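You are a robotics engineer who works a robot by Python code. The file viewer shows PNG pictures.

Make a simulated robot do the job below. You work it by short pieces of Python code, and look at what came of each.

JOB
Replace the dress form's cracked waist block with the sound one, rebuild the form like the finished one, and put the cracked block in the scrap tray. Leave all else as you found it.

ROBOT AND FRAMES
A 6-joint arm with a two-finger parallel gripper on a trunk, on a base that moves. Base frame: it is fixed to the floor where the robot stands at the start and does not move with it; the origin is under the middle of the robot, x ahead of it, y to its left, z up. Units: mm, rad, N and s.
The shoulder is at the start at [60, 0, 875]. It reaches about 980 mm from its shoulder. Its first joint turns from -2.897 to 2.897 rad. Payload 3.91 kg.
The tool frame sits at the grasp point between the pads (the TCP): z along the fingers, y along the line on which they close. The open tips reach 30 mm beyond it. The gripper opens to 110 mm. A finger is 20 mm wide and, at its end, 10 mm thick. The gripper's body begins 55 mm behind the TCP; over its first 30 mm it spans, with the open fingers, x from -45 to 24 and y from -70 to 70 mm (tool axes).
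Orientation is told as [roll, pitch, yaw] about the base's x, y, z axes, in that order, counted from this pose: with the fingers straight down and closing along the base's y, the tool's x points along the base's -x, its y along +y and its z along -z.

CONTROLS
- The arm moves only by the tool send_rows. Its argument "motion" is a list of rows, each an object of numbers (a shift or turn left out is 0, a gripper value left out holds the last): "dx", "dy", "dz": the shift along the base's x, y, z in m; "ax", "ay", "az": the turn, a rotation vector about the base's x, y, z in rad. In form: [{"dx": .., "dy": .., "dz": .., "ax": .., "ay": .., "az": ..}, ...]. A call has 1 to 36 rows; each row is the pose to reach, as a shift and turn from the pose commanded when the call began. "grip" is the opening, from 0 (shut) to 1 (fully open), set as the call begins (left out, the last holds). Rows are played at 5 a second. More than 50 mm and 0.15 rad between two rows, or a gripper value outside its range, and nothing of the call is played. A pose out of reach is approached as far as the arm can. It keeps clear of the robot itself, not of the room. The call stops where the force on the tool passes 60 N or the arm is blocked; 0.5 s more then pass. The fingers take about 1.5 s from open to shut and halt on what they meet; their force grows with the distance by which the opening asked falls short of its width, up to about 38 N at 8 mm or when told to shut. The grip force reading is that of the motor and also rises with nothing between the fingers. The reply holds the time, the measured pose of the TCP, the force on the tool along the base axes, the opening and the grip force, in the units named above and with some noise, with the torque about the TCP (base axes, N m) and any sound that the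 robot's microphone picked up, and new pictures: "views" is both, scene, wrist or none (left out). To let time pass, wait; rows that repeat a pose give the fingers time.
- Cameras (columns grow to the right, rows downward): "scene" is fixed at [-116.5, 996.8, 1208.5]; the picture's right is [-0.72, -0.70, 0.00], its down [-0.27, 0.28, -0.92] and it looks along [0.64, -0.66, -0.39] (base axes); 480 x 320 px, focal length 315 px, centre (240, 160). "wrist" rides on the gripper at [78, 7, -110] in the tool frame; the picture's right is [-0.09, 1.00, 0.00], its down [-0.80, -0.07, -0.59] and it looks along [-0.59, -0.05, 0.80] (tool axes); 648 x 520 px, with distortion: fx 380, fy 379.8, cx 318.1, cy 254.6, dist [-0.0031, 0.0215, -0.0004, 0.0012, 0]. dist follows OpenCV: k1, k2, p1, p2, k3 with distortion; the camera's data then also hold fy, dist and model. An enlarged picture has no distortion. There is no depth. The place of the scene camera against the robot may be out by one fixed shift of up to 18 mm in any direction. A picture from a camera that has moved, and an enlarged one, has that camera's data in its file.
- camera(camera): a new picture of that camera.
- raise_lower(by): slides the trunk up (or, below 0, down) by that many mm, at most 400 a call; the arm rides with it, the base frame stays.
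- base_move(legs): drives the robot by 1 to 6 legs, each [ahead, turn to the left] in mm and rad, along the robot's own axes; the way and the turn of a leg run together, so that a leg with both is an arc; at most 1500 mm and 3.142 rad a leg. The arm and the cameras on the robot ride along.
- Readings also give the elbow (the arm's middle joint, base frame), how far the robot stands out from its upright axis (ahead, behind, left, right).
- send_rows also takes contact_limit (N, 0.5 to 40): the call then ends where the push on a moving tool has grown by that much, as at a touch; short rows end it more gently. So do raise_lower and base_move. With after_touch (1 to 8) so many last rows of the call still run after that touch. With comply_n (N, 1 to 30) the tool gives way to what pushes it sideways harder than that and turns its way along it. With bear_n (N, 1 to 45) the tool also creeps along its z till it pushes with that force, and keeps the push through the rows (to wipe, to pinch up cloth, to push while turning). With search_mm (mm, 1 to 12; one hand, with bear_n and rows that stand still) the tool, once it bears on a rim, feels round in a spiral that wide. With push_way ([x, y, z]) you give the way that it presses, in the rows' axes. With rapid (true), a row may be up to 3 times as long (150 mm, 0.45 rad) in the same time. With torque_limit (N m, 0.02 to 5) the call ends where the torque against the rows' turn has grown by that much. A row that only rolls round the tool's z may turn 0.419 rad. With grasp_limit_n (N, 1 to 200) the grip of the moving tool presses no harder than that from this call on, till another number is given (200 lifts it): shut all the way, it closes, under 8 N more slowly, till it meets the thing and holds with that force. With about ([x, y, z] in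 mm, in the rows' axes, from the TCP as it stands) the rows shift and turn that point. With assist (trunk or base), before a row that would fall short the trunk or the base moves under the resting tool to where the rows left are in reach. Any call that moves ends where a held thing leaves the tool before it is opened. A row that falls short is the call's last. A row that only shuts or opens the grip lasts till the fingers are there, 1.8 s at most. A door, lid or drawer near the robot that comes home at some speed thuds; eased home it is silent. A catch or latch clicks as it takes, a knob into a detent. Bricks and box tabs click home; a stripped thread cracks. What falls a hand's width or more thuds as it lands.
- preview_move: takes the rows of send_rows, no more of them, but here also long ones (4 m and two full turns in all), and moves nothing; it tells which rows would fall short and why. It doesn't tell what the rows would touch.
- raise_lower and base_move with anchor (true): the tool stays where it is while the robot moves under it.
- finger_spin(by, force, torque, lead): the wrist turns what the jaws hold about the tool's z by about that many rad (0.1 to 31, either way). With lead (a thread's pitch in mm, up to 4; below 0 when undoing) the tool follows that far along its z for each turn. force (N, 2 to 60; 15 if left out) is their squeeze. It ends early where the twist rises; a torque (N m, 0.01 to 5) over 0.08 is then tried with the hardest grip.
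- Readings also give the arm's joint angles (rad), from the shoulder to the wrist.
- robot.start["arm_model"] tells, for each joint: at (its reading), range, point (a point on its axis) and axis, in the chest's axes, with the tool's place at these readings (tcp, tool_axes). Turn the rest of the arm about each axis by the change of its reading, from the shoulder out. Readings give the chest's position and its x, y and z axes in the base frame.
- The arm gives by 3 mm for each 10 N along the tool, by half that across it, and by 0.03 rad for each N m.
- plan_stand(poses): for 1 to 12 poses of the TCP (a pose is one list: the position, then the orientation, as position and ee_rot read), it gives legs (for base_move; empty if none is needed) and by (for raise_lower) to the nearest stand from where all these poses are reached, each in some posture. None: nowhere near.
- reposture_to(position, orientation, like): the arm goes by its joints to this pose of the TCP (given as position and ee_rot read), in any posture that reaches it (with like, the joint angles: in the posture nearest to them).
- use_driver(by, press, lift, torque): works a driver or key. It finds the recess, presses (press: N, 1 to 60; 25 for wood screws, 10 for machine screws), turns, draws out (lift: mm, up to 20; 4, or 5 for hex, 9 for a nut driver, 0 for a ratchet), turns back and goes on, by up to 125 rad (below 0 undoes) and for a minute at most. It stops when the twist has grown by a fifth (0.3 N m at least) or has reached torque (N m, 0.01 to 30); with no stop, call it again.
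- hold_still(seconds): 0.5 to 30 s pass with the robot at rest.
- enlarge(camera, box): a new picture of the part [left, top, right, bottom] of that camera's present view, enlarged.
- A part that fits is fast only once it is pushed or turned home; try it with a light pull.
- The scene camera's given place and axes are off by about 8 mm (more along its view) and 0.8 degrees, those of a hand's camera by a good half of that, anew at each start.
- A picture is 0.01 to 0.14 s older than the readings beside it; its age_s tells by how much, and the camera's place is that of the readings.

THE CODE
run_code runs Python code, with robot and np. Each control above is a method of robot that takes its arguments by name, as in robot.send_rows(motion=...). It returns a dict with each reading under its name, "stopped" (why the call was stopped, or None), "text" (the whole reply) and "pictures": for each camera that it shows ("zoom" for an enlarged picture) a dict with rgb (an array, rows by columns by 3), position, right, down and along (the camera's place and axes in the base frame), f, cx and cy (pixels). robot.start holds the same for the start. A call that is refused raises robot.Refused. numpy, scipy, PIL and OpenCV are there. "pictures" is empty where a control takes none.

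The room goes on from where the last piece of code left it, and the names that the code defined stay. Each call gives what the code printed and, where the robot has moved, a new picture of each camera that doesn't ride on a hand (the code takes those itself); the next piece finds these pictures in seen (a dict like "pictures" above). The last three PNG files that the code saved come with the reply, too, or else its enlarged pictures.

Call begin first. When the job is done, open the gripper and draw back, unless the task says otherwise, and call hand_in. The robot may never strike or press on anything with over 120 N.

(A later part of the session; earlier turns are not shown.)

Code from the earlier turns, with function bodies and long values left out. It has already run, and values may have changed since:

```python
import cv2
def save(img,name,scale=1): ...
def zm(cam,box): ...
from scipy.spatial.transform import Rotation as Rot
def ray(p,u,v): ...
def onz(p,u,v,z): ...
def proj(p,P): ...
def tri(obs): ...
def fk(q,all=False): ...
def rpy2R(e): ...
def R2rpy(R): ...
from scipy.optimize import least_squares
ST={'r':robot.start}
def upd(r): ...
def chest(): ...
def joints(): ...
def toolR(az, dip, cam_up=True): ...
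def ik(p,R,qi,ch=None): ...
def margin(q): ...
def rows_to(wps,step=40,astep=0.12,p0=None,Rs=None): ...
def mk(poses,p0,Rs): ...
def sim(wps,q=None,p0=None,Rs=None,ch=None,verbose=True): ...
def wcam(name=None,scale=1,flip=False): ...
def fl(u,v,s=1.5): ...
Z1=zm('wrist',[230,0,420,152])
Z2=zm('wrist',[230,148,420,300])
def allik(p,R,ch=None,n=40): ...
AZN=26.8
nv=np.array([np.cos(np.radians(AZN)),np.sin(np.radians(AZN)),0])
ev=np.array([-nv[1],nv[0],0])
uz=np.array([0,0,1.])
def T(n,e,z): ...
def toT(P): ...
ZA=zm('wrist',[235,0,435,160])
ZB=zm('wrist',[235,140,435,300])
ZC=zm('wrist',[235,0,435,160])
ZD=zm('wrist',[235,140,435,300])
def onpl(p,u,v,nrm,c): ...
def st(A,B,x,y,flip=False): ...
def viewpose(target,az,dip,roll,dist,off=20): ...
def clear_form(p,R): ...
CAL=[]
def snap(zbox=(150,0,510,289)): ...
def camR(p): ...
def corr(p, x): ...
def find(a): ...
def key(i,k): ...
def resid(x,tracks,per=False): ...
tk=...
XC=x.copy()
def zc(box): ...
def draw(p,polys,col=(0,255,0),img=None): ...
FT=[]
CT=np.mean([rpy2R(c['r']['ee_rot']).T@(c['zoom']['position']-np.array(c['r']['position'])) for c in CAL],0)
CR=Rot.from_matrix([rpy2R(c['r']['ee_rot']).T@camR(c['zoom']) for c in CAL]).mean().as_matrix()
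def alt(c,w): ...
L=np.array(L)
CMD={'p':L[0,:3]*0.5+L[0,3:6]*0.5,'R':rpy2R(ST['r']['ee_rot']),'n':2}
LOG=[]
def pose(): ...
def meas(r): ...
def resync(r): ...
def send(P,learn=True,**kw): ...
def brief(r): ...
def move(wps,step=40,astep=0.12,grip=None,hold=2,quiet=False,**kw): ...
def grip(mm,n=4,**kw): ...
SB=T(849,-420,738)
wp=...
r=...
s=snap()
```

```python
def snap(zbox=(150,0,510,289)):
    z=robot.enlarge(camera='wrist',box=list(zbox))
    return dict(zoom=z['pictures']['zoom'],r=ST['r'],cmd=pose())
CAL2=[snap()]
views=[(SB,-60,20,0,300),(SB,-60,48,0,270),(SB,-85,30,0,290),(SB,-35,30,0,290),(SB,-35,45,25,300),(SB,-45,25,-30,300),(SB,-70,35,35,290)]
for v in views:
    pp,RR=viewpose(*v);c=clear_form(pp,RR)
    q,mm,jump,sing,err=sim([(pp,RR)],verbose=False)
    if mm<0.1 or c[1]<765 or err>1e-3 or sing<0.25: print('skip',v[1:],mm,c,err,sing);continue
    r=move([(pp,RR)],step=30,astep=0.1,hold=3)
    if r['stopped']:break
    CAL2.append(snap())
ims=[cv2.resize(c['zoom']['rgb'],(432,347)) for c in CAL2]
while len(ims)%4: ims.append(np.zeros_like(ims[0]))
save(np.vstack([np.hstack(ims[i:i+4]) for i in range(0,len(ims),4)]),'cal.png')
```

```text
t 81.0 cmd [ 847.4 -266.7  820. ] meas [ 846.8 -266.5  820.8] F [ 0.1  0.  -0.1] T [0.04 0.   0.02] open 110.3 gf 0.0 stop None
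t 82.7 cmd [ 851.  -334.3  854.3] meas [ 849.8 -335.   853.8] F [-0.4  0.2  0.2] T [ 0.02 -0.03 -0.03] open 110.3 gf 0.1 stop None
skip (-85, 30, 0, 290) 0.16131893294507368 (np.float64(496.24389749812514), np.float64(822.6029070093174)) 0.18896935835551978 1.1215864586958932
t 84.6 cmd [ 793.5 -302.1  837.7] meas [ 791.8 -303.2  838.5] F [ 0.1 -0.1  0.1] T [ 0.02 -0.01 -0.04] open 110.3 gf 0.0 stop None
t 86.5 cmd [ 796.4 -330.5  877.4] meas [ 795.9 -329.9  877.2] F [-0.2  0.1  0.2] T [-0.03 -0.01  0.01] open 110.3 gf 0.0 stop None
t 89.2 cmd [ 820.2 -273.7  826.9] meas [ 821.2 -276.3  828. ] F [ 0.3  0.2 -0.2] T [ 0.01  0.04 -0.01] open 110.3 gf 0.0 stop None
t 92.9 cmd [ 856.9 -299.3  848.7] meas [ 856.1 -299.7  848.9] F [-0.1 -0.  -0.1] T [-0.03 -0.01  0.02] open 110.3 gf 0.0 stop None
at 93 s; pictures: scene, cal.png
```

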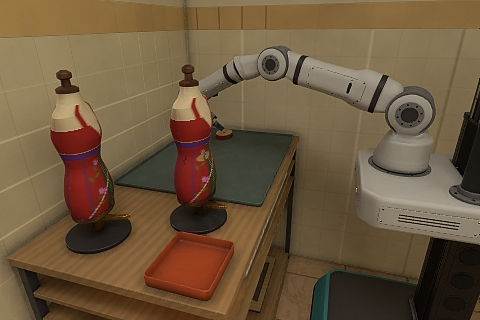

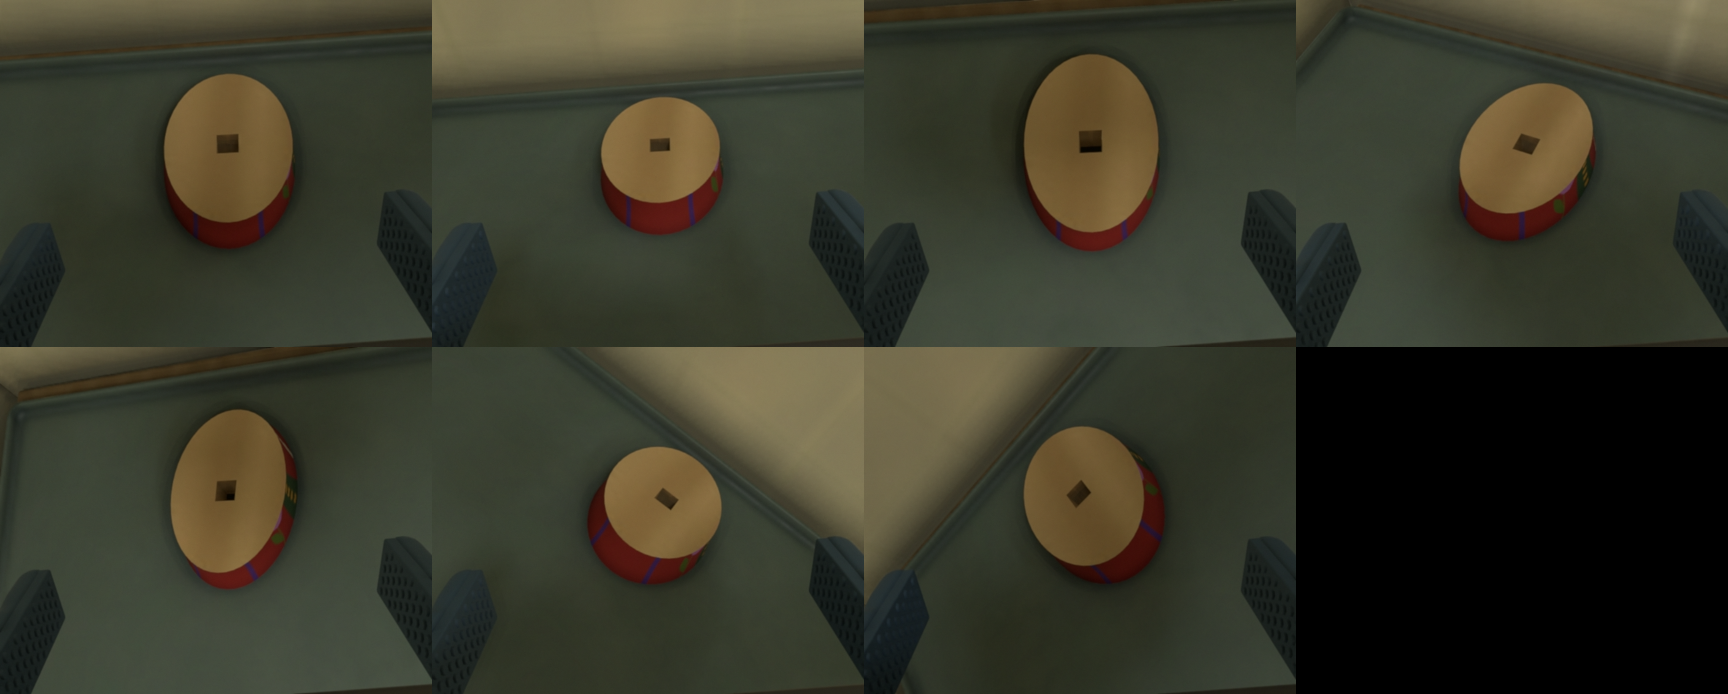

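```python
from scipy import ndimage as ndi
def topcontour(p,seed=None):
    f=cv2.GaussianBlur(p['rgb'].astype(np.float32),(0,0),0.8)
    Rr,G,B=f[...,0],f[...,1],f[...,2]
    m=(G/(Rr+1)>0.58)&(G/(Rr+1)<0.87)&(B/(Rr+1)<0.62)&(Rr>85)
    m=ndi.binary_opening(m,iterations=2)
    lab,n=ndi.label(m)
    if seed is None:k=1+np.argmax(np.bincount(lab.ravel())[1:])
    else:
        u,v=np.round(seed).astype(int);w_=lab[max(v-40,0):v+40,max(u-40,0):u+40];k=np.bincount(w_[w_>0]).argmax()
    mm=ndi.binary_fill_holes(lab==k)
    c=max(cv2.findContours(mm.astype(np.uint8),cv2.RETR_EXTERNAL,cv2.CHAIN_APPROX_NONE)[0],key=len)[:,0].astype(float)
    # sub-pixel: strongest green gradient along the outward normal
    cs=ndi.gaussian_filter1d(c,5,axis=0,mode='wrap');t=np.roll(cs,-1,0)-np.roll(cs,1,0);nr=np.stack([t[:,1],-t[:,0]],1);nr/=np.linalg.norm(nr,axis=1)[:,None]
    ss=np.arange(-4,4.01,0.25);pts=cs[:,None]+nr[:,None]*ss[None,:,None]
    val=ndi.map_coordinates(G+0.3*Rr,[pts[...,1],pts[...,0]],order=1);g=np.abs(np.gradient(val,axis=1))**3
    return (cs+nr*((g*ss).sum(1)/g.sum(1))[:,None])
def pinz(p,uv,z):
    d=np.array(p['along'])+((uv[:,0]-p['cx'])/p['f'])[:,None]*np.array(p['right'])+((uv[:,1]-p['cy'])/p['f'])[:,None]*np.array(p['down'])
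    return p['position']+d*((z-p['position'][2])/d[:,2])[:,None]
def elres(P,c,a,b,psi):
    d=P[:,:2]-c;cs,sn=np.cos(psi),np.sin(psi)
    x=d[:,0]*cs+d[:,1]*sn;y=-d[:,0]*sn+d[:,1]*cs
    f=np.sqrt((x/a)**2+(y/b)**2);return (f-1)*f/np.sqrt((x/a**2)**2+(y/b**2)**2)
def camfrom(z,p,R):
    q=dict(z);q['position']=p+R@CT;q['right'],q['down'],q['along']=(R@CR).T;return q
def best(c):
    p,R=meas(c['r']);p=(p+c['cmd'][0])/2;R=Rot.from_matrix([R,c['cmd'][1]]).mean().as_matrix()
    return camfrom(c['zoom'],p,R)
B2=[best(c) for c in CAL2];CN=[topcontour(b,proj(corr(b,XC),SB))[::8] for b in B2]
B1=[alt(c,0.5) for c in CAL]
I3=np.eye(3);O=np.zeros(3)
fobs=[(FT[0][0],(412,65),(10,-55,30)),(FT[0][0],(463,226),(-10,-55,30)),(FT[0][1],(127,78),(10,55,30)),(FT[0][1],(100,258),(-10,55,30))]
def full(y):
    x=y[:6];cams=[corr(b,x) for b in B1];out=[]
    for t in tk:
        P,_=tri([(cams[i],u,v) for i,u,v in t])
        out.append(np.concatenate([proj(cams[i],P)-[u,v] for i,u,v in t]))
    out=[np.concatenate(out)]
    for b,cn in zip(B2,CN): out.append(2*elres(pinz(corr(b,x),cn,y[8]),y[6:8],y[9],y[10],y[11]))
    return np.concatenate(out)
y0=np.r_[XC,SB,52,40,np.radians(117)]
s=least_squares(full,y0,loss='soft_l1',f_scale=0.8,x_scale=[.01]*3+[5]*3+[5]*5+[.05]);y=s.x
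print(np.degrees(y[:3]).round(2),y[3:6].round(2),toT(y[6:9]).round(1),y[9:11].round(2),np.degrees(y[11]))
for b,cn in zip(B2,CN):
    P=pinz(corr(b,y[:6]),cn,y[8]);s1=least_squares(lambda v:elres(P,v[:2],*v[2:]),y[[6,7,9,10,11]],loss='soft_l1',f_scale=.3)
    print(toT([*s1.x[:2],0])[:2].round(1),s1.x[2:4].round(2),np.degrees(s1.x[4]).round(1),s1.fun.std().round(2))
for z,uv,Pt in fobs:
    c=corr(camfrom(z,O,I3),y[:6]);print(Pt,onpl(c,*uv,np.array([1.,0,0]),Pt[0]).round(1))
c=corr(camfrom(FT[1][0],O,I3),y[:6]);print(onpl(c,447/2,168/2,np.array([1.,0,0]),10).round(1),onpl(c,811/2,130/2,np.array([1.,0,0]),10).round(1))
```

```text
[-0.1  -0.38  0.37] [-3.17  3.21  0.89] [ 847.7 -428.4  743.9] [51.07 37.08] 116.56294857662881
[ 847.7 -427.8] [51.05 37.14] 116.5 0.06
[ 847.1 -429. ] [51.05 37.09] 116.5 0.07
[ 847.7 -428.6] [51.03 37.06] 116.6 0.04
[ 848.4 -428.7] [51.28 37.12] 116.7 0.06
[ 847.2 -428.4] [50.94 37.06] 116.6 0.09
[ 847.9 -427.7] [50.89 37.  ] 116.8 0.07
[ 848.  -428.7] [51.12 37.1 ] 116.7 0.07
(10, -55, 30) [ 10.  -55.6  28.6]
(-10, -55, 30) [-10.  -56.3  30.2]
(10, 55, 30) [10.  55.9 30. ]
(-10, 55, 30) [-10.   56.   30.5]
[10.  -9.2 28.7] [10.   8.8 29.3]
at 93 s; pictures: none, as the robot has not moved
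```

```python
XC=y[:6].copy();SBP=y[6:12].copy()
def zb(box):
    z=zm('wrist',box);return corr(best(dict(zoom=z,r=ST['r'],cmd=pose())),XC)
cz=lambda p:corr(p,XC)
n0,e0=688,254
print('front')
for a,b in [((230,38),(384,28)),((231,64),(384,52)),((213,135),(413,121)),((83,213),(551,179)),((104,313),(547,275)),((147,486),(526,462)),((178,630),(513,600)),((128,870),(605,850))]:
    A=toT(onpl(*st(cz(Z1),cz(Z2),*a,True),nv,n0));B=toT(onpl(*st(cz(Z1),cz(Z2),*b,True),nv,n0))
    print('z %.1f %.1f  mid e %.1f width %.1f'%(A[2],B[2],(A[1]+B[1])/2,A[1]-B[1]))
print('side 1')
for a,b in [((212,72),(351,60)),((213,105),(354,95)),((246,150),(329,143)),((248,208),(334,203)),((195,245),(396,228)),((197,275),(397,257)),((199,372),(411,362))]:
    A=toT(onpl(*st(cz(ZA),cz(ZB),*a),ev,e0));B=toT(onpl(*st(cz(ZA),cz(ZB),*b),ev,e0))
    print('z %.1f %.1f  mid n %.1f depth %.1f'%(A[2],B[2],(A[0]+B[0])/2,B[0]-A[0]))
print('side 2')
for a,b in [((188,46),(397,23)),((192,147),(411,125)),((171,255),(447,228)),((146,358),(494,330)),((129,440),(516,402)),((125,480),(527,460)),((139,600),(522,585)),((172,686),(502,655)),((194,750),(488,722)),((209,820),(481,790)),((206,850),(487,830)),((193,930),(510,905))]:
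    A=toT(onpl(*st(cz(ZC),cz(ZD),*a),ev,e0));B=toT(onpl(*st(cz(ZC),cz(ZD),*b),ev,e0))
    print('z %.1f %.1f  mid n %.1f depth %.1f'%(A[2],B[2],(A[0]+B[0])/2,B[0]-A[0]))
def ell(c,a,b,psi,z,n=90):
    t=np.linspace(0,2*np.pi,n);x=a*np.cos(t);y_=b*np.sin(t)
    return np.stack([c[0]+x*np.cos(psi)-y_*np.sin(psi),c[1]+x*np.sin(psi)+y_*np.cos(psi),np.full(n,z)],1)
def sq(c,h,psi,z):
    return np.array([[c[0]+x*np.cos(psi)-y_*np.sin(psi),c[1]+x*np.sin(psi)+y_*np.cos(psi),z] for x,y_ in [(h,h),(h,-h),(-h,-h),(-h,h),(h,h)]])
z=zb([250,70,430,214])
save(z['rgb']*1.0,'z.png',2)
SZ=z
```

```text
front
z 1095.9 1095.5  mid e 245.0 width 46.4
z 1088.2 1088.3  mid e 245.4 width 46.2
z 1067.3 1066.9  mid e 245.4 width 60.5
z 1046.9 1046.0  mid e 245.3 width 142.1
z 1016.1 1016.7  mid e 245.1 width 135.3
z 961.9 959.2  mid e 246.1 width 116.6
z 921.3 921.2  mid e 246.3 width 103.9
z 846.7 838.2  mid e 245.3 width 149.2
side 1
z 1129.2 1128.6  mid n 683.4 depth 30.1
z 1123.0 1122.0  mid n 683.2 depth 31.0
z 1113.4 1113.1  mid n 683.4 depth 18.7
z 1101.4 1100.5  mid n 683.2 depth 19.9
z 1094.5 1093.8  mid n 683.6 depth 47.3
z 1087.8 1087.3  mid n 683.4 depth 47.8
z 1064.5 1061.9  mid n 683.5 depth 53.2
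side 2
z 1090.9 1090.7  mid n 682.4 depth 47.1
z 1071.0 1070.6  mid n 682.7 depth 50.9
z 1048.8 1048.4  mid n 682.6 depth 66.3
z 1026.1 1024.7  mid n 683.3 depth 86.4
z 1006.9 1007.2  mid n 682.4 depth 98.7
z 997.0 992.7  mid n 682.5 depth 104.0
z 983.1 978.1  mid n 682.7 depth 100.9
z 958.9 959.8  mid n 682.8 depth 89.8
z 940.0 941.3  mid n 682.7 depth 82.0
z 918.4 921.2  mid n 682.4 depth 78.0
z 909.1 908.7  mid n 682.2 depth 81.5
z 883.1 883.9  mid n 681.8 depth 94.8
at 93 s; pictures: z.png
```

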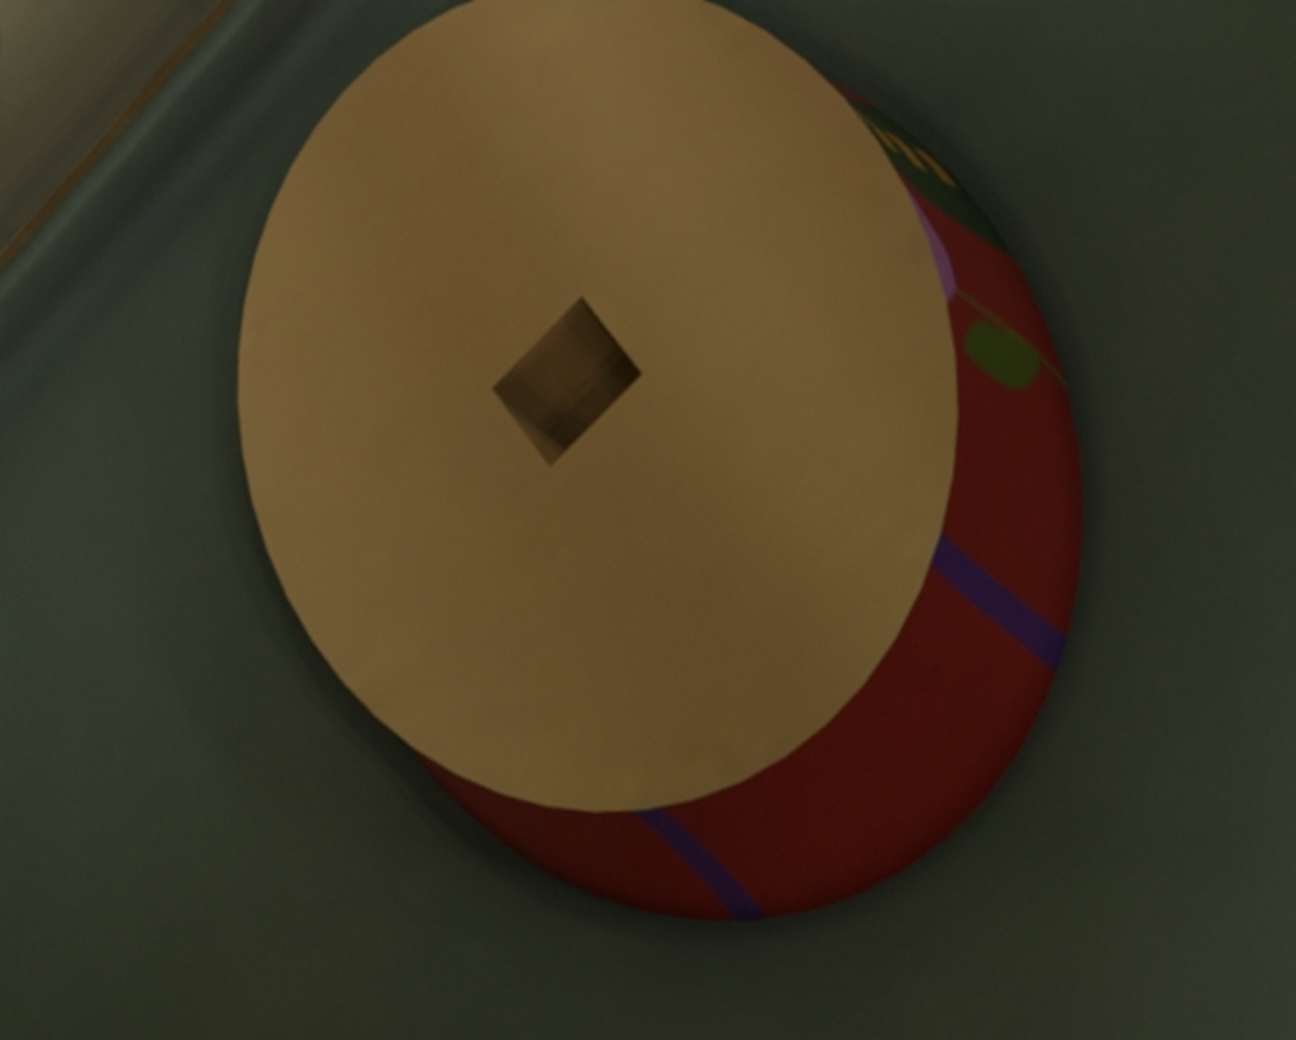

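```python
H=pinz(SZ,np.array([(582,297),(641,374),(551,466),(492,388)])/2-0.25,SBP[2])
print([toT(h).round(1) for h in H],toT(H.mean(0)).round(1),[np.linalg.norm(H[i]-H[i-1]).round(2) for i in range(4)])
def redbottom(p):
    f=cv2.GaussianBlur(p['rgb'].astype(np.float32),(0,0),0.7)
    m=(f[...,0]>1.25*f[...,1]+4)|(f[...,2]>1.25*f[...,1]+4)
    m=ndi.binary_fill_holes(ndi.binary_closing(m|((f[...,0]>1.15*f[...,1])&(f[...,0]>85)),iterations=2))
    lab,n=ndi.label(m);u,v=proj(p,[*SBP[:2],SBP[2]]).astype(int);mm=lab==lab[v,u]
    c=max(cv2.findContours(mm.astype(np.uint8),cv2.RETR_EXTERNAL,cv2.CHAIN_APPROX_NONE)[0],key=len)[:,0].astype(float)
    d=elres(pinz(p,c,SBP[2]),SBP[:2],*SBP[3:])
    return c[d>5]
C2=[cz(b) for b in B2];RB=[redbottom(c) for c in C2]
s=least_squares(lambda v:np.concatenate([elres(pinz(c,b,v[0]),SBP[:2],v[1],v[2],SBP[5]) for c,b in zip(C2,RB)]),[722,58,43],loss='soft_l1',f_scale=0.4)
print(s.x,np.median(np.abs(s.fun)))
SBB=s.x
save(np.hstack([draw(c,[ell(SBP[:2],*SBP[3:],SBP[2]),ell(SBP[:2],s.x[1],s.x[2],SBP[5],s.x[0])]) for c in (C2[1],C2[2])]),'z.png')
```

```text
[array([ 841.6, -434.7,  743.9]), array([ 841.7, -422.3,  743.9]), array([ 854.2, -422.2,  743.9]), array([ 854.3, -434.9,  743.9])] [ 848.  -428.5  743.9] [np.float64(12.64), np.float64(12.43), np.float64(12.45), np.float64(12.72)]
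[724.17611576  57.3835267   40.55085855] 0.31651007930620995
at 93 s; pictures: z.png
```

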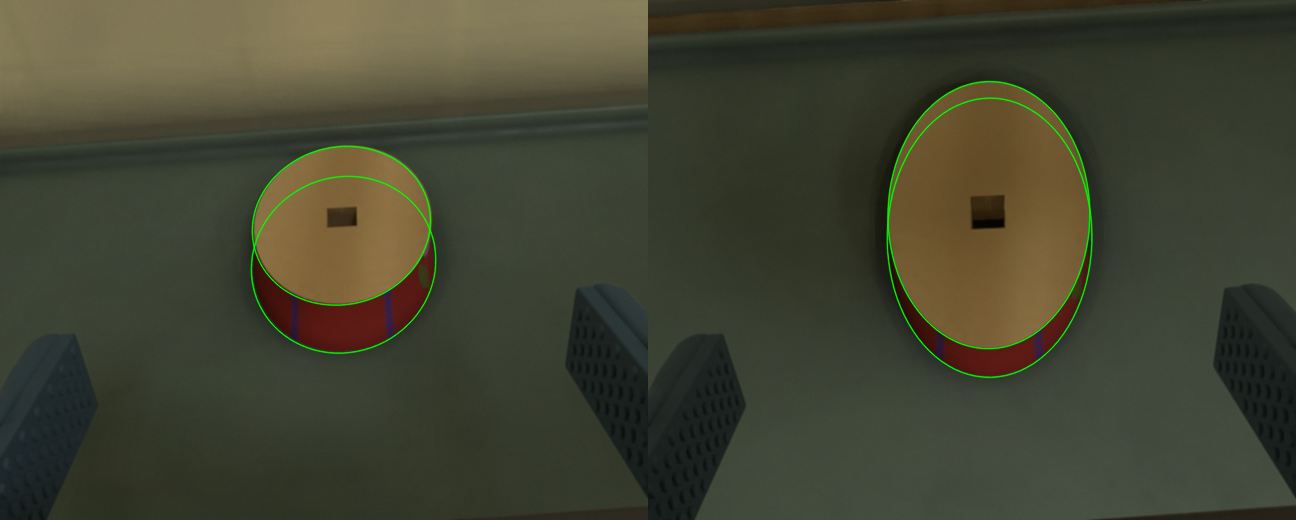

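```python
ZM=724.0;TH=20.4;CF=19.0;CU=27.2
def gpose(c,az,up=0,dip=30):
    # c: centre of the block's underside
    f=np.array([np.cos(np.radians(az)),np.sin(np.radians(az)),0])
    return np.array(c,float)-CF*f+(CU+up)*uz,toolR(az,dip)
SBc=np.array([SBP[0],SBP[1],ZM]);SBaz=np.degrees(SBP[5])-180
wp=[gpose(SBc,SBaz,70),gpose(SBc,SBaz,30)]
sim(wp+[gpose(SBc,SBaz,0)])
r=move(wp,step=20,astep=0.08,hold=3)
def heldfit(ztop,box=(200,60,480,285),seed=None,a=None,b=None,show=None):
    # fit the top outline of a block seen by the wrist camera; ztop: its height
    z=zb(list(box));cn=topcontour(z,None if seed is None else proj(z,seed))
    return z,cn
z=zb([170,60,490,300]);
save(draw(z,[ell(SBP[:2],*SBP[3:],SBP[2]),sq(SBP[:2],6.27,SBP[5],SBP[2])]),'z.png',1.5)
```

```text
q [ 0.32  1.42  0.    0.74 -1.26  1.05 -1.15] margin 0.64 jump 0.11 sing 1.05 err 0.000
t 95.8 cmd [ 847.7 -409.6  781.1] meas [ 846.8 -411.3  780.3] F [0.2 0.1 0.1] T [ 0.02 -0.04  0.01] open 110.3 gf 0.1 stop None
at 96 s; pictures: scene, z.png
```

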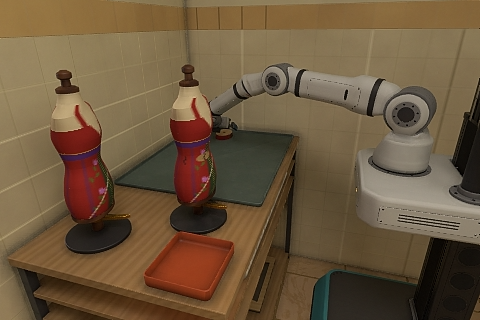

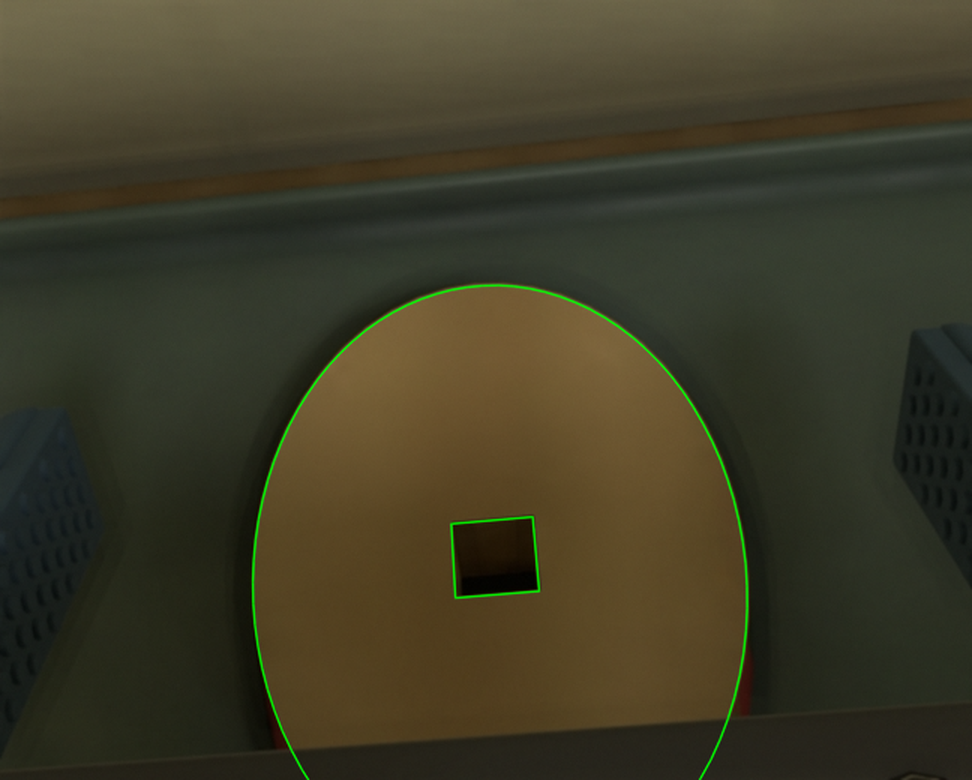

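```python
r=move([gpose(SBc,SBaz,0)],step=5,hold=3,contact_limit=4,grip=95/110)
z0=zb([170,60,490,300])
if not r['stopped']:
    r=grip(0,8,grasp_limit_n=20);brief(r)
    z1=zb([170,60,490,300])
    r=move([gpose(SBc,SBaz,40)],step=8,hold=3)
    z2=zb([170,60,490,300])
    ov=lambda z,dz:draw(z,[ell(SBP[:2],*SBP[3:],SBP[2]+dz),sq(SBP[:2],6.27,SBP[5],SBP[2]+dz)])
    save(np.hstack([ov(z0,0),ov(z1,0),ov(z2,40)]),'z.png')
    save(zm('scene',[195,105,255,145])['rgb'],'s.png',1.5)
```

```text
t 97.8 cmd [ 847.7 -409.5  751.3] meas [ 846.1 -410.2  753. ] F [ 0.4 -0.2 -0.2] T [-0.03  0.01  0.  ] open 95.1 gf 0.1 stop None
t 100.4 cmd [ 847.7 -409.5  751.3] meas [ 846.6 -408.7  751.1] F [-0.   0.1  0.1] T [ 0.03  0.01 -0.01] open 78.5 gf 18.2 stop None
t 102.1 cmd [ 847.7 -409.4  791.2] meas [ 846.7 -409.2  791.3] F [-0.   0.  -0.4] T [-0.   -0.02  0.02] open 78.5 gf 17.8 stop None
at 102 s; pictures: scene, z.png, s.png
```

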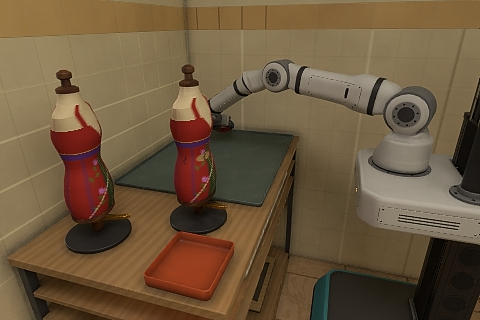

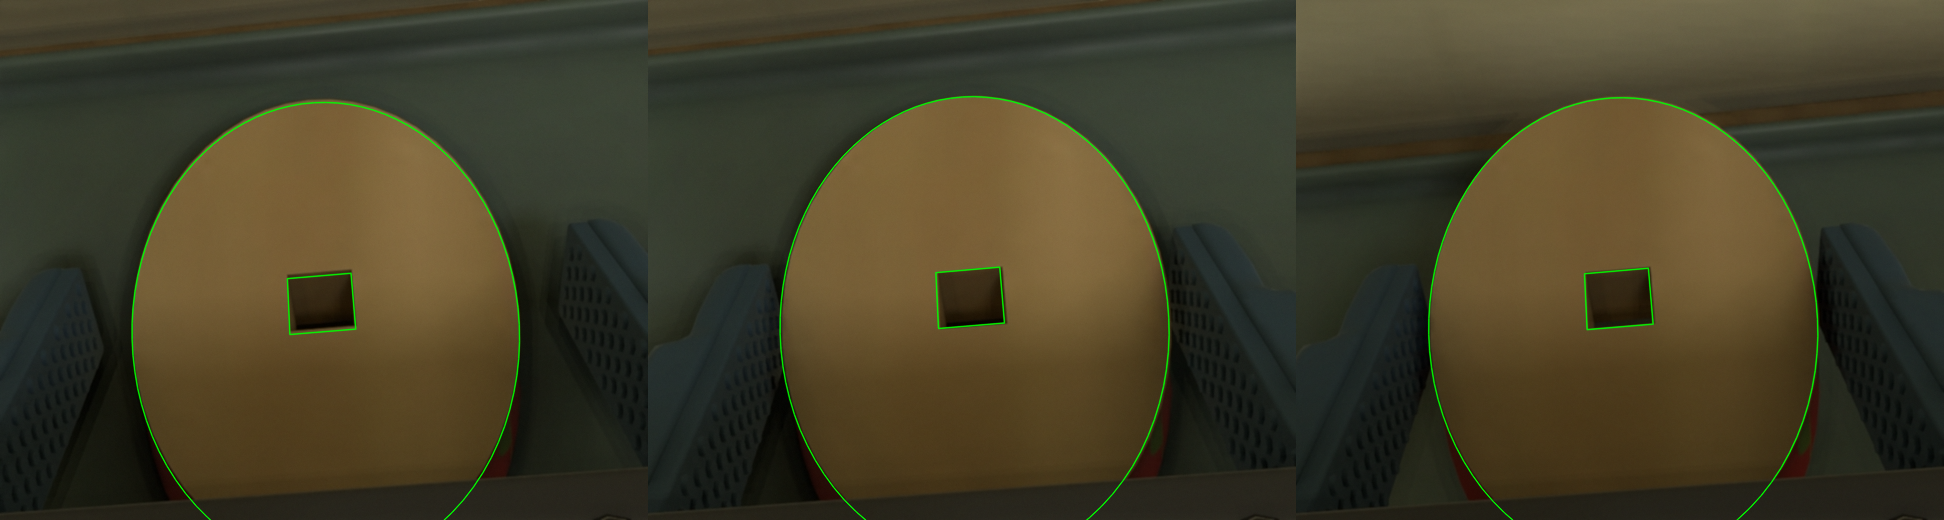

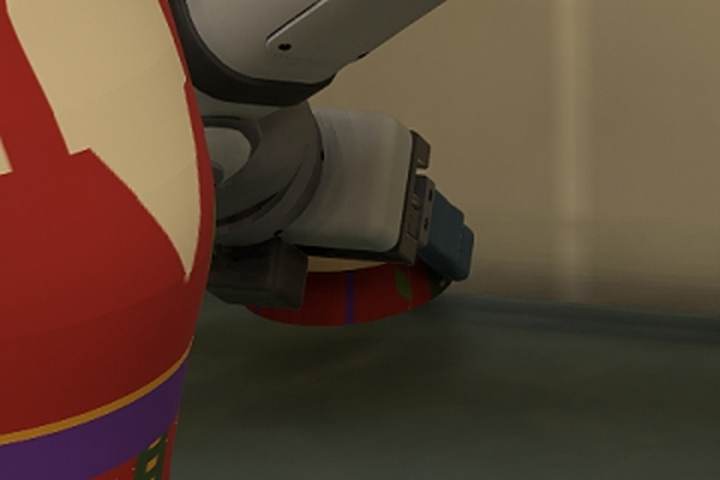

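```python
DIM={'cap':(24,24),1:(31,26.5),2:(71,34),3:(71,43),4:(69,49),5:(66,50.5),6:(63,50),7:(58,45),8:(54,40),9:(57.5,41),'S':(57.5,41)}
SLOT={'cap':(985,70,80),1:(585,55,117),2:(690,40,112),3:(810,40,102),4:(945,-70,80),5:(600,-130,100),6:(760,-145,90),7:(905,-265,70),8:(745,-330,65),9:(600,-290,70),'S':(880,-425,55)}
SLOT={'cap':(975,75,80),1:(585,55,117),2:(690,40,112),3:(815,40,102),4:(925,-95,80),5:(605,-130,100),6:(760,-135,90),7:(900,-265,70),8:(760,-300,70),9:(610,-300,70),'S':(845,-420,55)}
def gpts(o):
    P=[]
    for sg in(-1,1):
        for z in np.arange(-55,31,5):
            for x in(-10,0,10):
                for t in (0,10 if z>8 else 22): P.append((x,sg*(o/2+t),z))
    for z in(-55,-70,-85,-110):
        for y_ in np.arange(-70,71,10):
            for x in(-45,-24,24):P.append((x,y_,z))
    for z in(-130,-160,-205,-240):
        for a in np.arange(0,6.28,0.4):P.append((55*np.cos(a),55*np.sin(a),z))
    return np.array(P,float)
for k,(n,e,az) in SLOT.items():
    p,R=gpose(T(n,e,ZM),az)
    G=p+gpts(2*DIM[k][1]+12)@R.T
    low=G[G[:,2]<ZM+27]
    own=ell(T(n,e,0),*DIM[k],np.radians(az),0)
    dg=[];
    for j,(n2,e2,az2) in SLOT.items():
        if j==k:continue
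        E=ell(T(n2,e2,0),*DIM[j],np.radians(az2),0)
        dg.append((np.linalg.norm(np.vstack([low,own])[:,None,:2]-E[None,:,:2],axis=2).min().round(),j))
    qs=[q for q in allik(p,R,n=10) if q[5]>0]
    print(k,sorted(dg,key=lambda a:a[0])[:2],'wall',((G@ev).min()+536).round(),'rim n',((own@nv).min()-535).round(),[(q.round(2),round(margin(q),2)) for q in qs])
```

```text
cap [(np.float64(0.0), 3), (np.float64(2.0), 4)] wall 390.0 rim n 416.0 [(array([0.11, 1.33, 0.  , 0.93, 1.43, 0.86, 1.07]), np.float64(0.73))]
1 [(np.float64(16.0), 2), (np.float64(18.0), 5)] wall 337.0 rim n 24.0 [(array([0.31, 0.94, 0.  , 2.01, 1.16, 1.12, 0.2 ]), np.float64(0.55))]
2 [(np.float64(9.0), 5), (np.float64(10.0), 6)] wall 323.0 rim n 121.0 [(array([0.29, 1.02, 0.  , 1.72, 1.17, 1.17, 0.43]), np.float64(0.84))]
3 [(np.float64(15.0), 2), (np.float64(19.0), 6)] wall 327.0 rim n 235.0 []
4 [(np.float64(1.0), 7), (np.float64(3.0), 6)] wall 220.0 rim n 333.0 [(array([0.37, 1.31, 0.  , 0.99, 1.31, 1.04, 0.99]), np.float64(0.75))]
5 [(np.float64(6.0), 9), (np.float64(33.0), 6)] wall 159.0 rim n 18.0 [(array([0.68, 0.98, 0.  , 1.84, 1.05, 1.19, 0.31]), np.float64(0.72))]
6 [(np.float64(1.0), 8), (np.float64(18.0), 5)] wall 164.0 rim n 172.0 [(array([0.54, 1.11, 0.  , 1.48, 1.22, 1.17, 0.61]), np.float64(0.84))]
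7 [(np.float64(1.0), 8), (np.float64(3.0), 'S')] wall 71.0 rim n 313.0 [(array([0.58, 1.38, 0.  , 0.82, 1.24, 1.1 , 1.08]), np.float64(0.68))]
8 [(np.float64(3.0), 9), (np.float64(35.0), 'S')] wall 36.0 rim n 177.0 [(array([0.75, 1.16, 0.  , 1.34, 1.28, 1.12, 0.72]), np.float64(0.89))]
9 [(np.float64(55.0), 8), (np.float64(57.0), 5)] wall 36.0 rim n 25.0 [(array([0.95, 1.01, 0.  , 1.74, 1.24, 1.14, 0.42]), np.float64(0.82))]
S [(np.float64(36.0), 8), (np.float64(61.0), 7)] wall -41.0 rim n 256.0 [(array([0.78, 1.4 , 0.  , 0.77, 1.26, 1.06, 1.13]), np.float64(0.66))]
at 102 s; pictures: none, as the robot has not moved
```

```python
keys=list(SLOT)
R00=toolR(0,30);p00=np.array([-CF,0,CU])
FOOT={}
for k in keys:
    G=p00+gpts(2*DIM[k][1]+12)@R00.T
    low=G[G[:,2]<27][:,:2];own=ell((0,0),*DIM[k],0,0,24)[:,:2]
    pts=np.vstack([low,own]).astype(np.float32);hull=cv2.convexHull(pts)[:,0]
    hull=np.vstack([hull[i]+(hull[(i+1)%len(hull)]-hull[i])*t for i in range(len(hull)) for t in np.arange(0,1,1/max(1,int(np.linalg.norm(hull[(i+1)%len(hull)]-hull[i])/15)))])
    FOOT[k]=(hull,own,G[:,:2][::5])
def r2(a):return np.array([[np.cos(a),-np.sin(a)],[np.sin(a),np.cos(a)]])
def cons(v):
    v=v.reshape(-1,3);out=[]
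    W=[[f@r2(np.radians(s[2]-AZN)).T+s[:2] for f in FOOT[k]] for k,s in zip(keys,v)]
    for i,(k,s) in enumerate(zip(keys,v)):
        for j,(k2,s2) in enumerate(zip(keys,v)):
            if i==j:continue
            d=elres(W[i][0],s2[:2],*DIM[k2],np.radians(s2[2]-AZN)).min()
            out.append(max(0,25-d))
        h,own,G=W[i]
        out+= [max(0,560-h[:,0].min()),max(0,h[:,0].max()-1010),max(0,h[:,1].max()-112),max(0,-470-G[:,1].min())]
        a=np.radians(s[2]-AZN);f=np.array([np.cos(a),np.sin(a)]);wc=s[:2]-f*197-[155,0]
        out.append(max(0,np.hypot(np.linalg.norm(wc),150)-735))
        off=np.degrees(a-np.arctan2(wc[1],wc[0]));out.append(2*max(0,40-off))
        out.append(0.03*(s[2]-100))
    return np.array(out)
init={'cap':(985,85,60),1:(590,70,110),2:(700,40,100),3:(850,30,85),4:(950,-110,60),5:(630,-115,80),6:(790,-135,70),7:(920,-270,55),8:(790,-290,55),9:(660,-270,55),'S':(900,-400,35)}
s=least_squares(cons,np.array([init[k] for k in keys],float).ravel(),max_nfev=60,diff_step=1e-3)
print(s.cost,s.fun.max())
SLOT={k:tuple(np.round(v)) for k,v in zip(keys,s.x.reshape(-1,3))}
im=np.full((700,800,3),255,np.uint8)
px=lambda P:np.round(np.stack([200-P[:,1],1100-P[:,0]],1)).astype(np.int32)
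cv2.polylines(im,[px(np.array([[531,134],[1043,134],[1043,-515],[531,-515]]))],True,(0,120,0),2)
for k,s_ in SLOT.items():
    W=[f@r2(np.radians(s_[2]-AZN)).T+s_[:2] for f in FOOT[k]]
    cv2.polylines(im,[px(W[0])],True,(150,150,255),1);cv2.fillPoly(im,[px(W[1])],(200,60,60));cv2.putText(im,str(k),tuple(px(np.array([s_[:2]]))[0].tolist()),0,0.7,(0,0,0),2)
    p,R=gpose(T(s_[0],s_[1],ZM),s_[2]);q,e_=ik(p,R,[0.4,1.1,0,1.4,1.2,1.1,0.6]);print(k,np.array(s_),q.round(2),round(margin(q),2),round(e_,4))
save(im,'lay.png')
```

```text
1161.9480520823936 14.580816239125651
cap [987.  81.  61.] [0.04 1.24 0.   1.16 1.89 0.57 0.84] 0.82 0.0
1 [599.  84. 129.] [0.22 0.98 0.   1.87 1.01 1.19 0.29] 0.7 0.0
2 [749.  69.  74.] [0.16 0.95 0.   1.97 2.03 0.94 0.23] 0.6 0.0
3 [833.  -6. 101.] [0.3  1.2  0.   1.24 1.2  1.19 0.76] 0.81 0.0
4 [ 960. -104.   58.] [0.31 1.23 0.   1.16 1.69 0.72 0.89] 0.83 0.0
5 [656. -95.  98.] [0.57 1.   0.   1.79 1.16 1.16 0.37] 0.77 0.0
6 [ 791. -180.   66.] [0.56 1.06 0.   1.61 1.59 0.96 0.55] 0.96 0.0
7 [ 957. -267.   43.] [0.48 1.29 0.   1.03 1.67 0.65 1.  ] 0.77 0.0
8 [ 780. -361.   45.] [0.76 1.12 0.   1.46 1.66 0.88 0.67] 0.94 0.0
9 [ 650. -271.   27.] [0.74 0.91 0.   2.16 2.37 1.   0.06] 0.4 0.0
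S [ 955. -405.   27.] [0.59 1.4  0.   0.78 1.57 0.51 1.25] 0.66 0.0
at 102 s; pictures: lay.png
```

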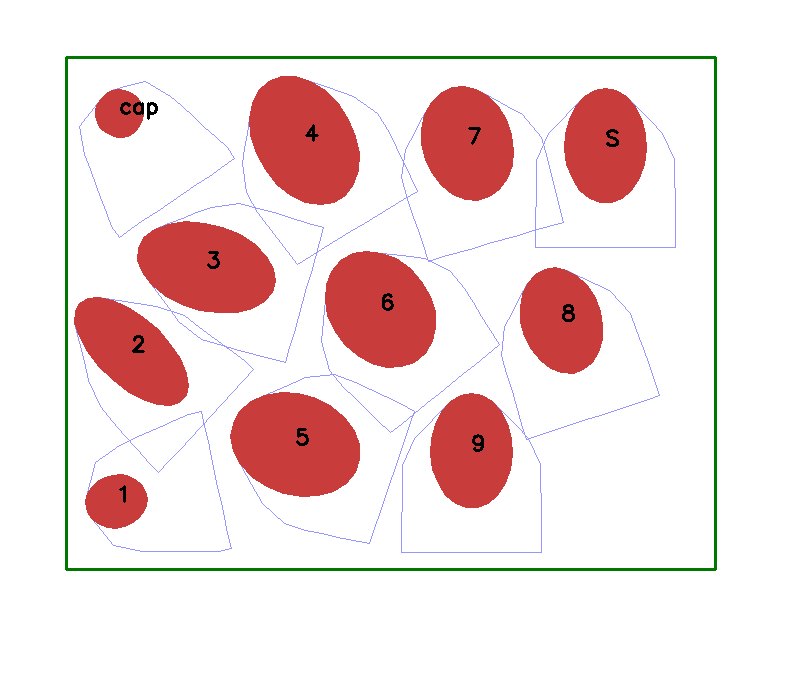

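```python
order={k:i for i,k in enumerate(['cap',1,2,3,4,5,6,7,8,9,'S'])}
def cons(v):
    v=v.reshape(-1,3);out=[]
    W=[[f@r2(np.radians(s[2]-AZN)).T+s[:2] for f in FOOT[k]] for k,s in zip(keys,v)]
    for i,(k,s) in enumerate(zip(keys,v)):
        for j,(k2,s2) in enumerate(zip(keys,v)):
            if i==j or (order[k2]>order[k] and k2 not in(9,'S')):continue
            d=elres(W[i][0],s2[:2],*DIM[k2],np.radians(s2[2]-AZN)).min()
            out.append(max(0,24-d))
        h,own,G=W[i]
        out+= [max(0,556-h[:,0].min()),max(0,h[:,0].max()-1010),max(0,h[:,1].max()-110),max(0,-470-G[:,1].min())]
        a=np.radians(s[2]-AZN);f=np.array([np.cos(a),np.sin(a)]);wc=s[:2]-f*197-[155,0]
        out.append(max(0,np.hypot(np.linalg.norm(wc),150)-732))
        off=np.degrees(a-np.arctan2(wc[1],wc[0]));out.append(2*max(0,42-off))
        out.append(0.05*(s[2]-100))
    return np.array(out)
init={'cap':(985,85,60),1:(600,75,110),2:(700,35,105),3:(840,30,85),4:(950,-70,65),5:(650,-110,95),6:(810,-140,75),7:(930,-230,55),8:(790,-290,60),9:(650,-300,50),'S':(920,-380,35)}
s=least_squares(cons,np.array([init[k] for k in keys],float).ravel(),max_nfev=100,diff_step=5e-4)
print(s.cost,s.fun.max())
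SLOT={k:tuple(np.round(v)) for k,v in zip(keys,s.x.reshape(-1,3))}
im=np.full((700,800,3),255,np.uint8)
cv2.polylines(im,[px(np.array([[531,134],[1043,134],[1043,-515],[531,-515]]))],True,(0,120,0),2)
for k,s_ in SLOT.items():
    W=[f@r2(np.radians(s_[2]-AZN)).T+s_[:2] for f in FOOT[k]]
    cv2.polylines(im,[px(W[0])],True,(150,150,255),1);cv2.fillPoly(im,[px(W[1])],(200,60,60));cv2.putText(im,str(k),tuple(px(np.array([s_[:2]]))[0].tolist()),0,0.7,(0,0,0),2)
    p,R=gpose(T(s_[0],s_[1],ZM),s_[2]);q,e_=ik(p,R,[0.4,1.1,0,1.4,1.2,1.1,0.6]);print(k,np.array(s_),q.round(2),round(margin(q),2),round(e_,4))
save(im,'lay.png')
```

```text
1452.9765989741654 51.32745245158323
cap [977.  72.  65.] [0.07 1.23 0.   1.16 1.79 0.64 0.87] 0.83 0.0
1 [609.  76. 126.] [0.23 0.98 0.   1.86 1.04 1.18 0.3 ] 0.7 0.0
2 [700.  41. 105.] [0.29 1.01 0.   1.77 1.29 1.11 0.41] 0.8 0.0
3 [841.  30.  90.] [0.24 1.13 0.   1.43 1.44 1.02 0.69] 0.93 0.0
4 [949. -72.  68.] [0.3  1.25 0.   1.12 1.54 0.83 0.93] 0.81 0.0
5 [ 649. -110.  103.] [0.59 1.02 0.   1.73 1.05 1.22 0.39] 0.79 0.0
6 [ 810. -133.   85.] [0.5  1.15 0.   1.37 1.29 1.12 0.7 ] 0.89 0.0
7 [ 932. -232.   56.] [0.49 1.28 0.   1.06 1.52 0.82 0.98] 0.78 0.0
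8 [ 797. -284.   51.] [0.67 1.09 0.   1.54 1.7  0.89 0.6 ] 0.97 0.0
9 [ 666. -305.   41.] [0.83 0.96 0.   1.94 1.91 0.95 0.27] 0.63 0.0
S [ 925. -390.   37.] [0.63 1.36 0.   0.87 1.52 0.68 1.15] 0.7 0.0
at 102 s; pictures: lay.png
```

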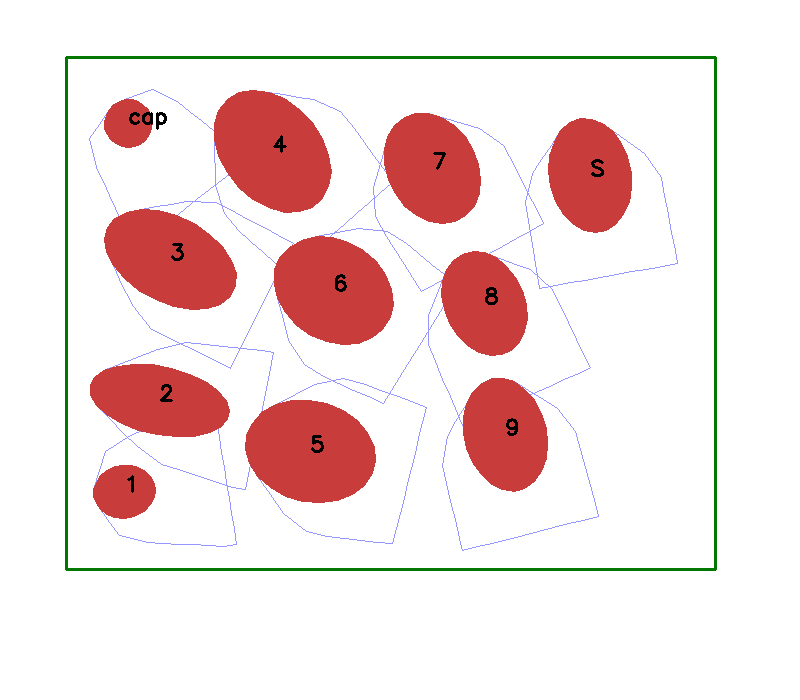

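```python
SLOT[9]=(606,-345,48);SLOT[8]=(800,-292,52)
v=np.array([SLOT[k] for k in keys],float).ravel();print(np.sort(cons(v))[-6:].round(1))
p,R=gpose(T(606,-345,ZM),48);print(ik(p,R,[0.4,1.1,0,1.4,1.2,1.1,0.6]))
TMP=T(720,-190,ZM)
wp=[gpose(SBc,SBaz,70),gpose(TMP,-80,70),gpose(TMP,-80,10)]
sim(wp)
print(clear_form(*wp[-1]),toT(wp[-1][0]-wp[-1][1][:,2]*205))
r=move(wp,step=20,astep=0.06,hold=3)
```

```text
[ 2.9  3.   7.   8.3 15.6 70.5]
(array([0.99759776, 0.97256098, 0.        , 1.88063191, 1.59967015, 1.01381495, 0.33428423]), np.float64(6.183947753903034e-16))
q [-0.    1.12  0.    1.41 -1.03  1.3  -0.61] margin 0.67 jump 0.15 sing 1.06 err 0.000
(np.float64(337.5673228693411), np.float64(746.2)) [776.80492427  -1.85301364 863.7       ]
t 106.6 cmd [ 725.5 -171.8  761.1] meas [ 724.8 -172.3  759.6] F [ 0.2  0.1 -1.3] T [-0.01 -0.   -0.04] open 78.5 gf 18.9 stop None
at 107 s; pictures: scene
```

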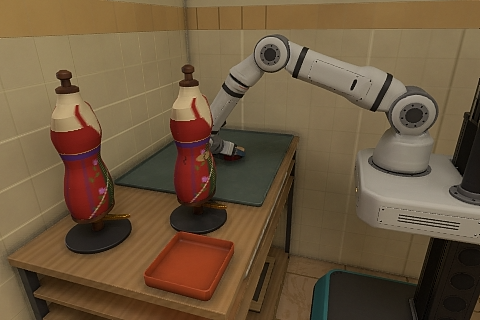

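```python
def F(r): return toT(r.get('mean force',r['force']))
def setdown(c,az,start=2.0,lo=-3.0,thr=1.5,off=np.zeros(3)):
    r=move([gpose(c+off,az,start)],step=4,hold=4,quiet=True,contact_limit=8)
    if r['stopped']:return None
    f0=F(r);out=[]
    for h in np.arange(start-0.5,lo-0.01,-0.5):
        r=send([gpose(c+off,az,h)]*4,learn=False,views='none');d=F(r)-f0;out.append((float(h),float(d[2].round(1))))
        if d[2]>thr:break
    print('f0',f0.round(1),out);return h
h=setdown(TMP,-80)
z0=zb([170,60,490,300])
r=grip(95,6);brief(r)
z1=zb([170,60,490,300])
r=move([gpose(TMP,-80,60)],step=15,hold=3)
z2=zb([170,60,490,300])
ov=lambda z:draw(z,[ell(TMP,*SBP[3:5],np.radians(-80),SBP[2]),sq(TMP,6.27,np.radians(-80),SBP[2])])
save(np.hstack([ov(z0),ov(z1),ov(z2)]),'z.png')
```

```text
f0 [ 0.4  0.  -0.8] [(1.5, -0.1), (1.0, 0.6), (0.5, 0.1), (0.0, 0.0), (-0.5, 0.4), (-1.0, 3.9)]
t 115.2 cmd [ 725.5 -171.8  750.2] meas [ 725.  -171.2  750.5] F [ 0.2 -0.   0.4] T [-0.   -0.01  0.02] open 95.5 gf 0.1 stop None
t 116.9 cmd [ 725.5 -171.8  811.2] meas [ 725.3 -171.9  810.8] F [0.3 0.1 0.2] T [-0.03  0.01  0.  ] open 95.5 gf 0.1 stop None
at 117 s; pictures: scene, z.png
```

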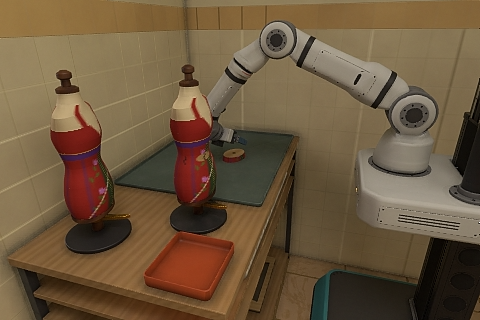

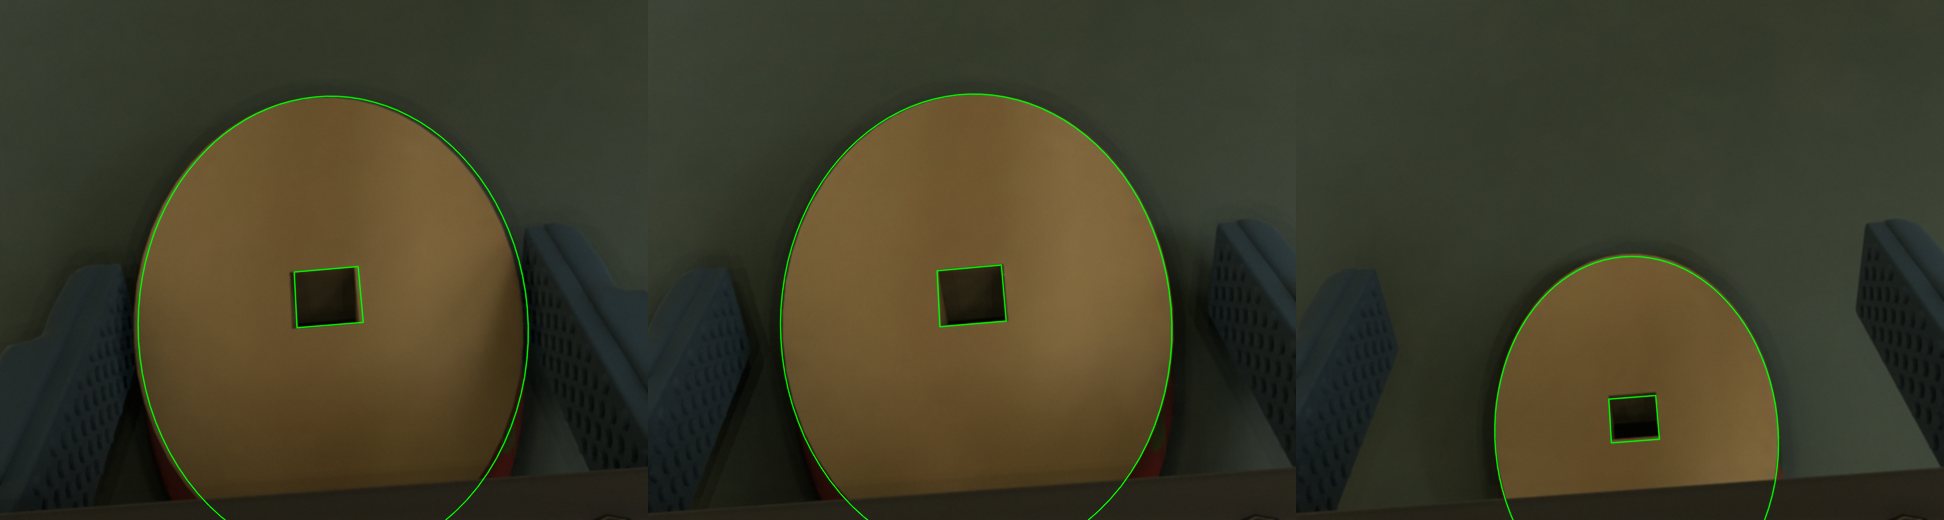

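```python
wp=[gpose(TMP,-80,130),(TMP+uz*220,toolR(-80,85)),(TMP+uz*220,toolR(190,88)),(TMP+uz*220,toolR(100,85)),gpose(TMP,100,130),gpose(TMP,100,40)]
sim(wp)
for w_ in wp:r=move([w_],step=30,astep=0.1,hold=3,quiet=True)
brief(r)
def zcmd(box):
    z=zm('wrist',box);return corr(camfrom(z,*pose()),XC)
def fittop(z,c,a,b,psi,ztop,free='xyz'):
    # least squares of the visible top outline, for a level block
    cn=topcontour(z,proj(z,[c[0],c[1],ztop]))
    d=elres(pinz(z,cn,ztop),np.array(c[:2]),a,b,psi);cn=cn[np.abs(d)<4]
    v=np.array([c[0],c[1],ztop,a,b,psi])
    for it in range(2):
        idx=[0,1,5]+([2] if 'z' in free else [3,4])
        def f(w):
            u=v.copy();u[idx]=w;return elres(pinz(z,cn,u[2]),u[:2],*u[3:])
        s=least_squares(f,v[idx],loss='soft_l1',f_scale=0.1,x_scale=[1,1,.02]+[1]*(len(idx)-3));v[idx]=s.x
        cn=cn[np.abs(s.fun)<0.5]
    return v,s.fun.std(),len(cn)
z=zcmd([170,60,490,300])
v,sd,n_=fittop(z,TMP,*SBP[3:5],np.radians(100),SBP[2]);print(toT(v[:3]).round(2),np.degrees(v[5]),sd,n_)
save(draw(z,[ell(TMP,*SBP[3:5],np.radians(-80),SBP[2]),sq(TMP,6.27,np.radians(-80),SBP[2])]),'z.png',1.5)
```

```text
q [0.64 1.08 0.   1.38 0.98 1.36 0.65] margin 0.58 jump 0.14 sing 1.02 err 0.000
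t 132.9 cmd [ 714.5 -208.2  791.2] meas [ 714.7 -208.1  792.5] F [ 0.1 -0.1 -0.2] T [-0.    0.04  0.02] open 95.5 gf 0.0 stop None
[ 719.7  -190.33  742.27] 100.0133479329308 0.03455499983222949 648
at 133 s; pictures: scene, z.png
```

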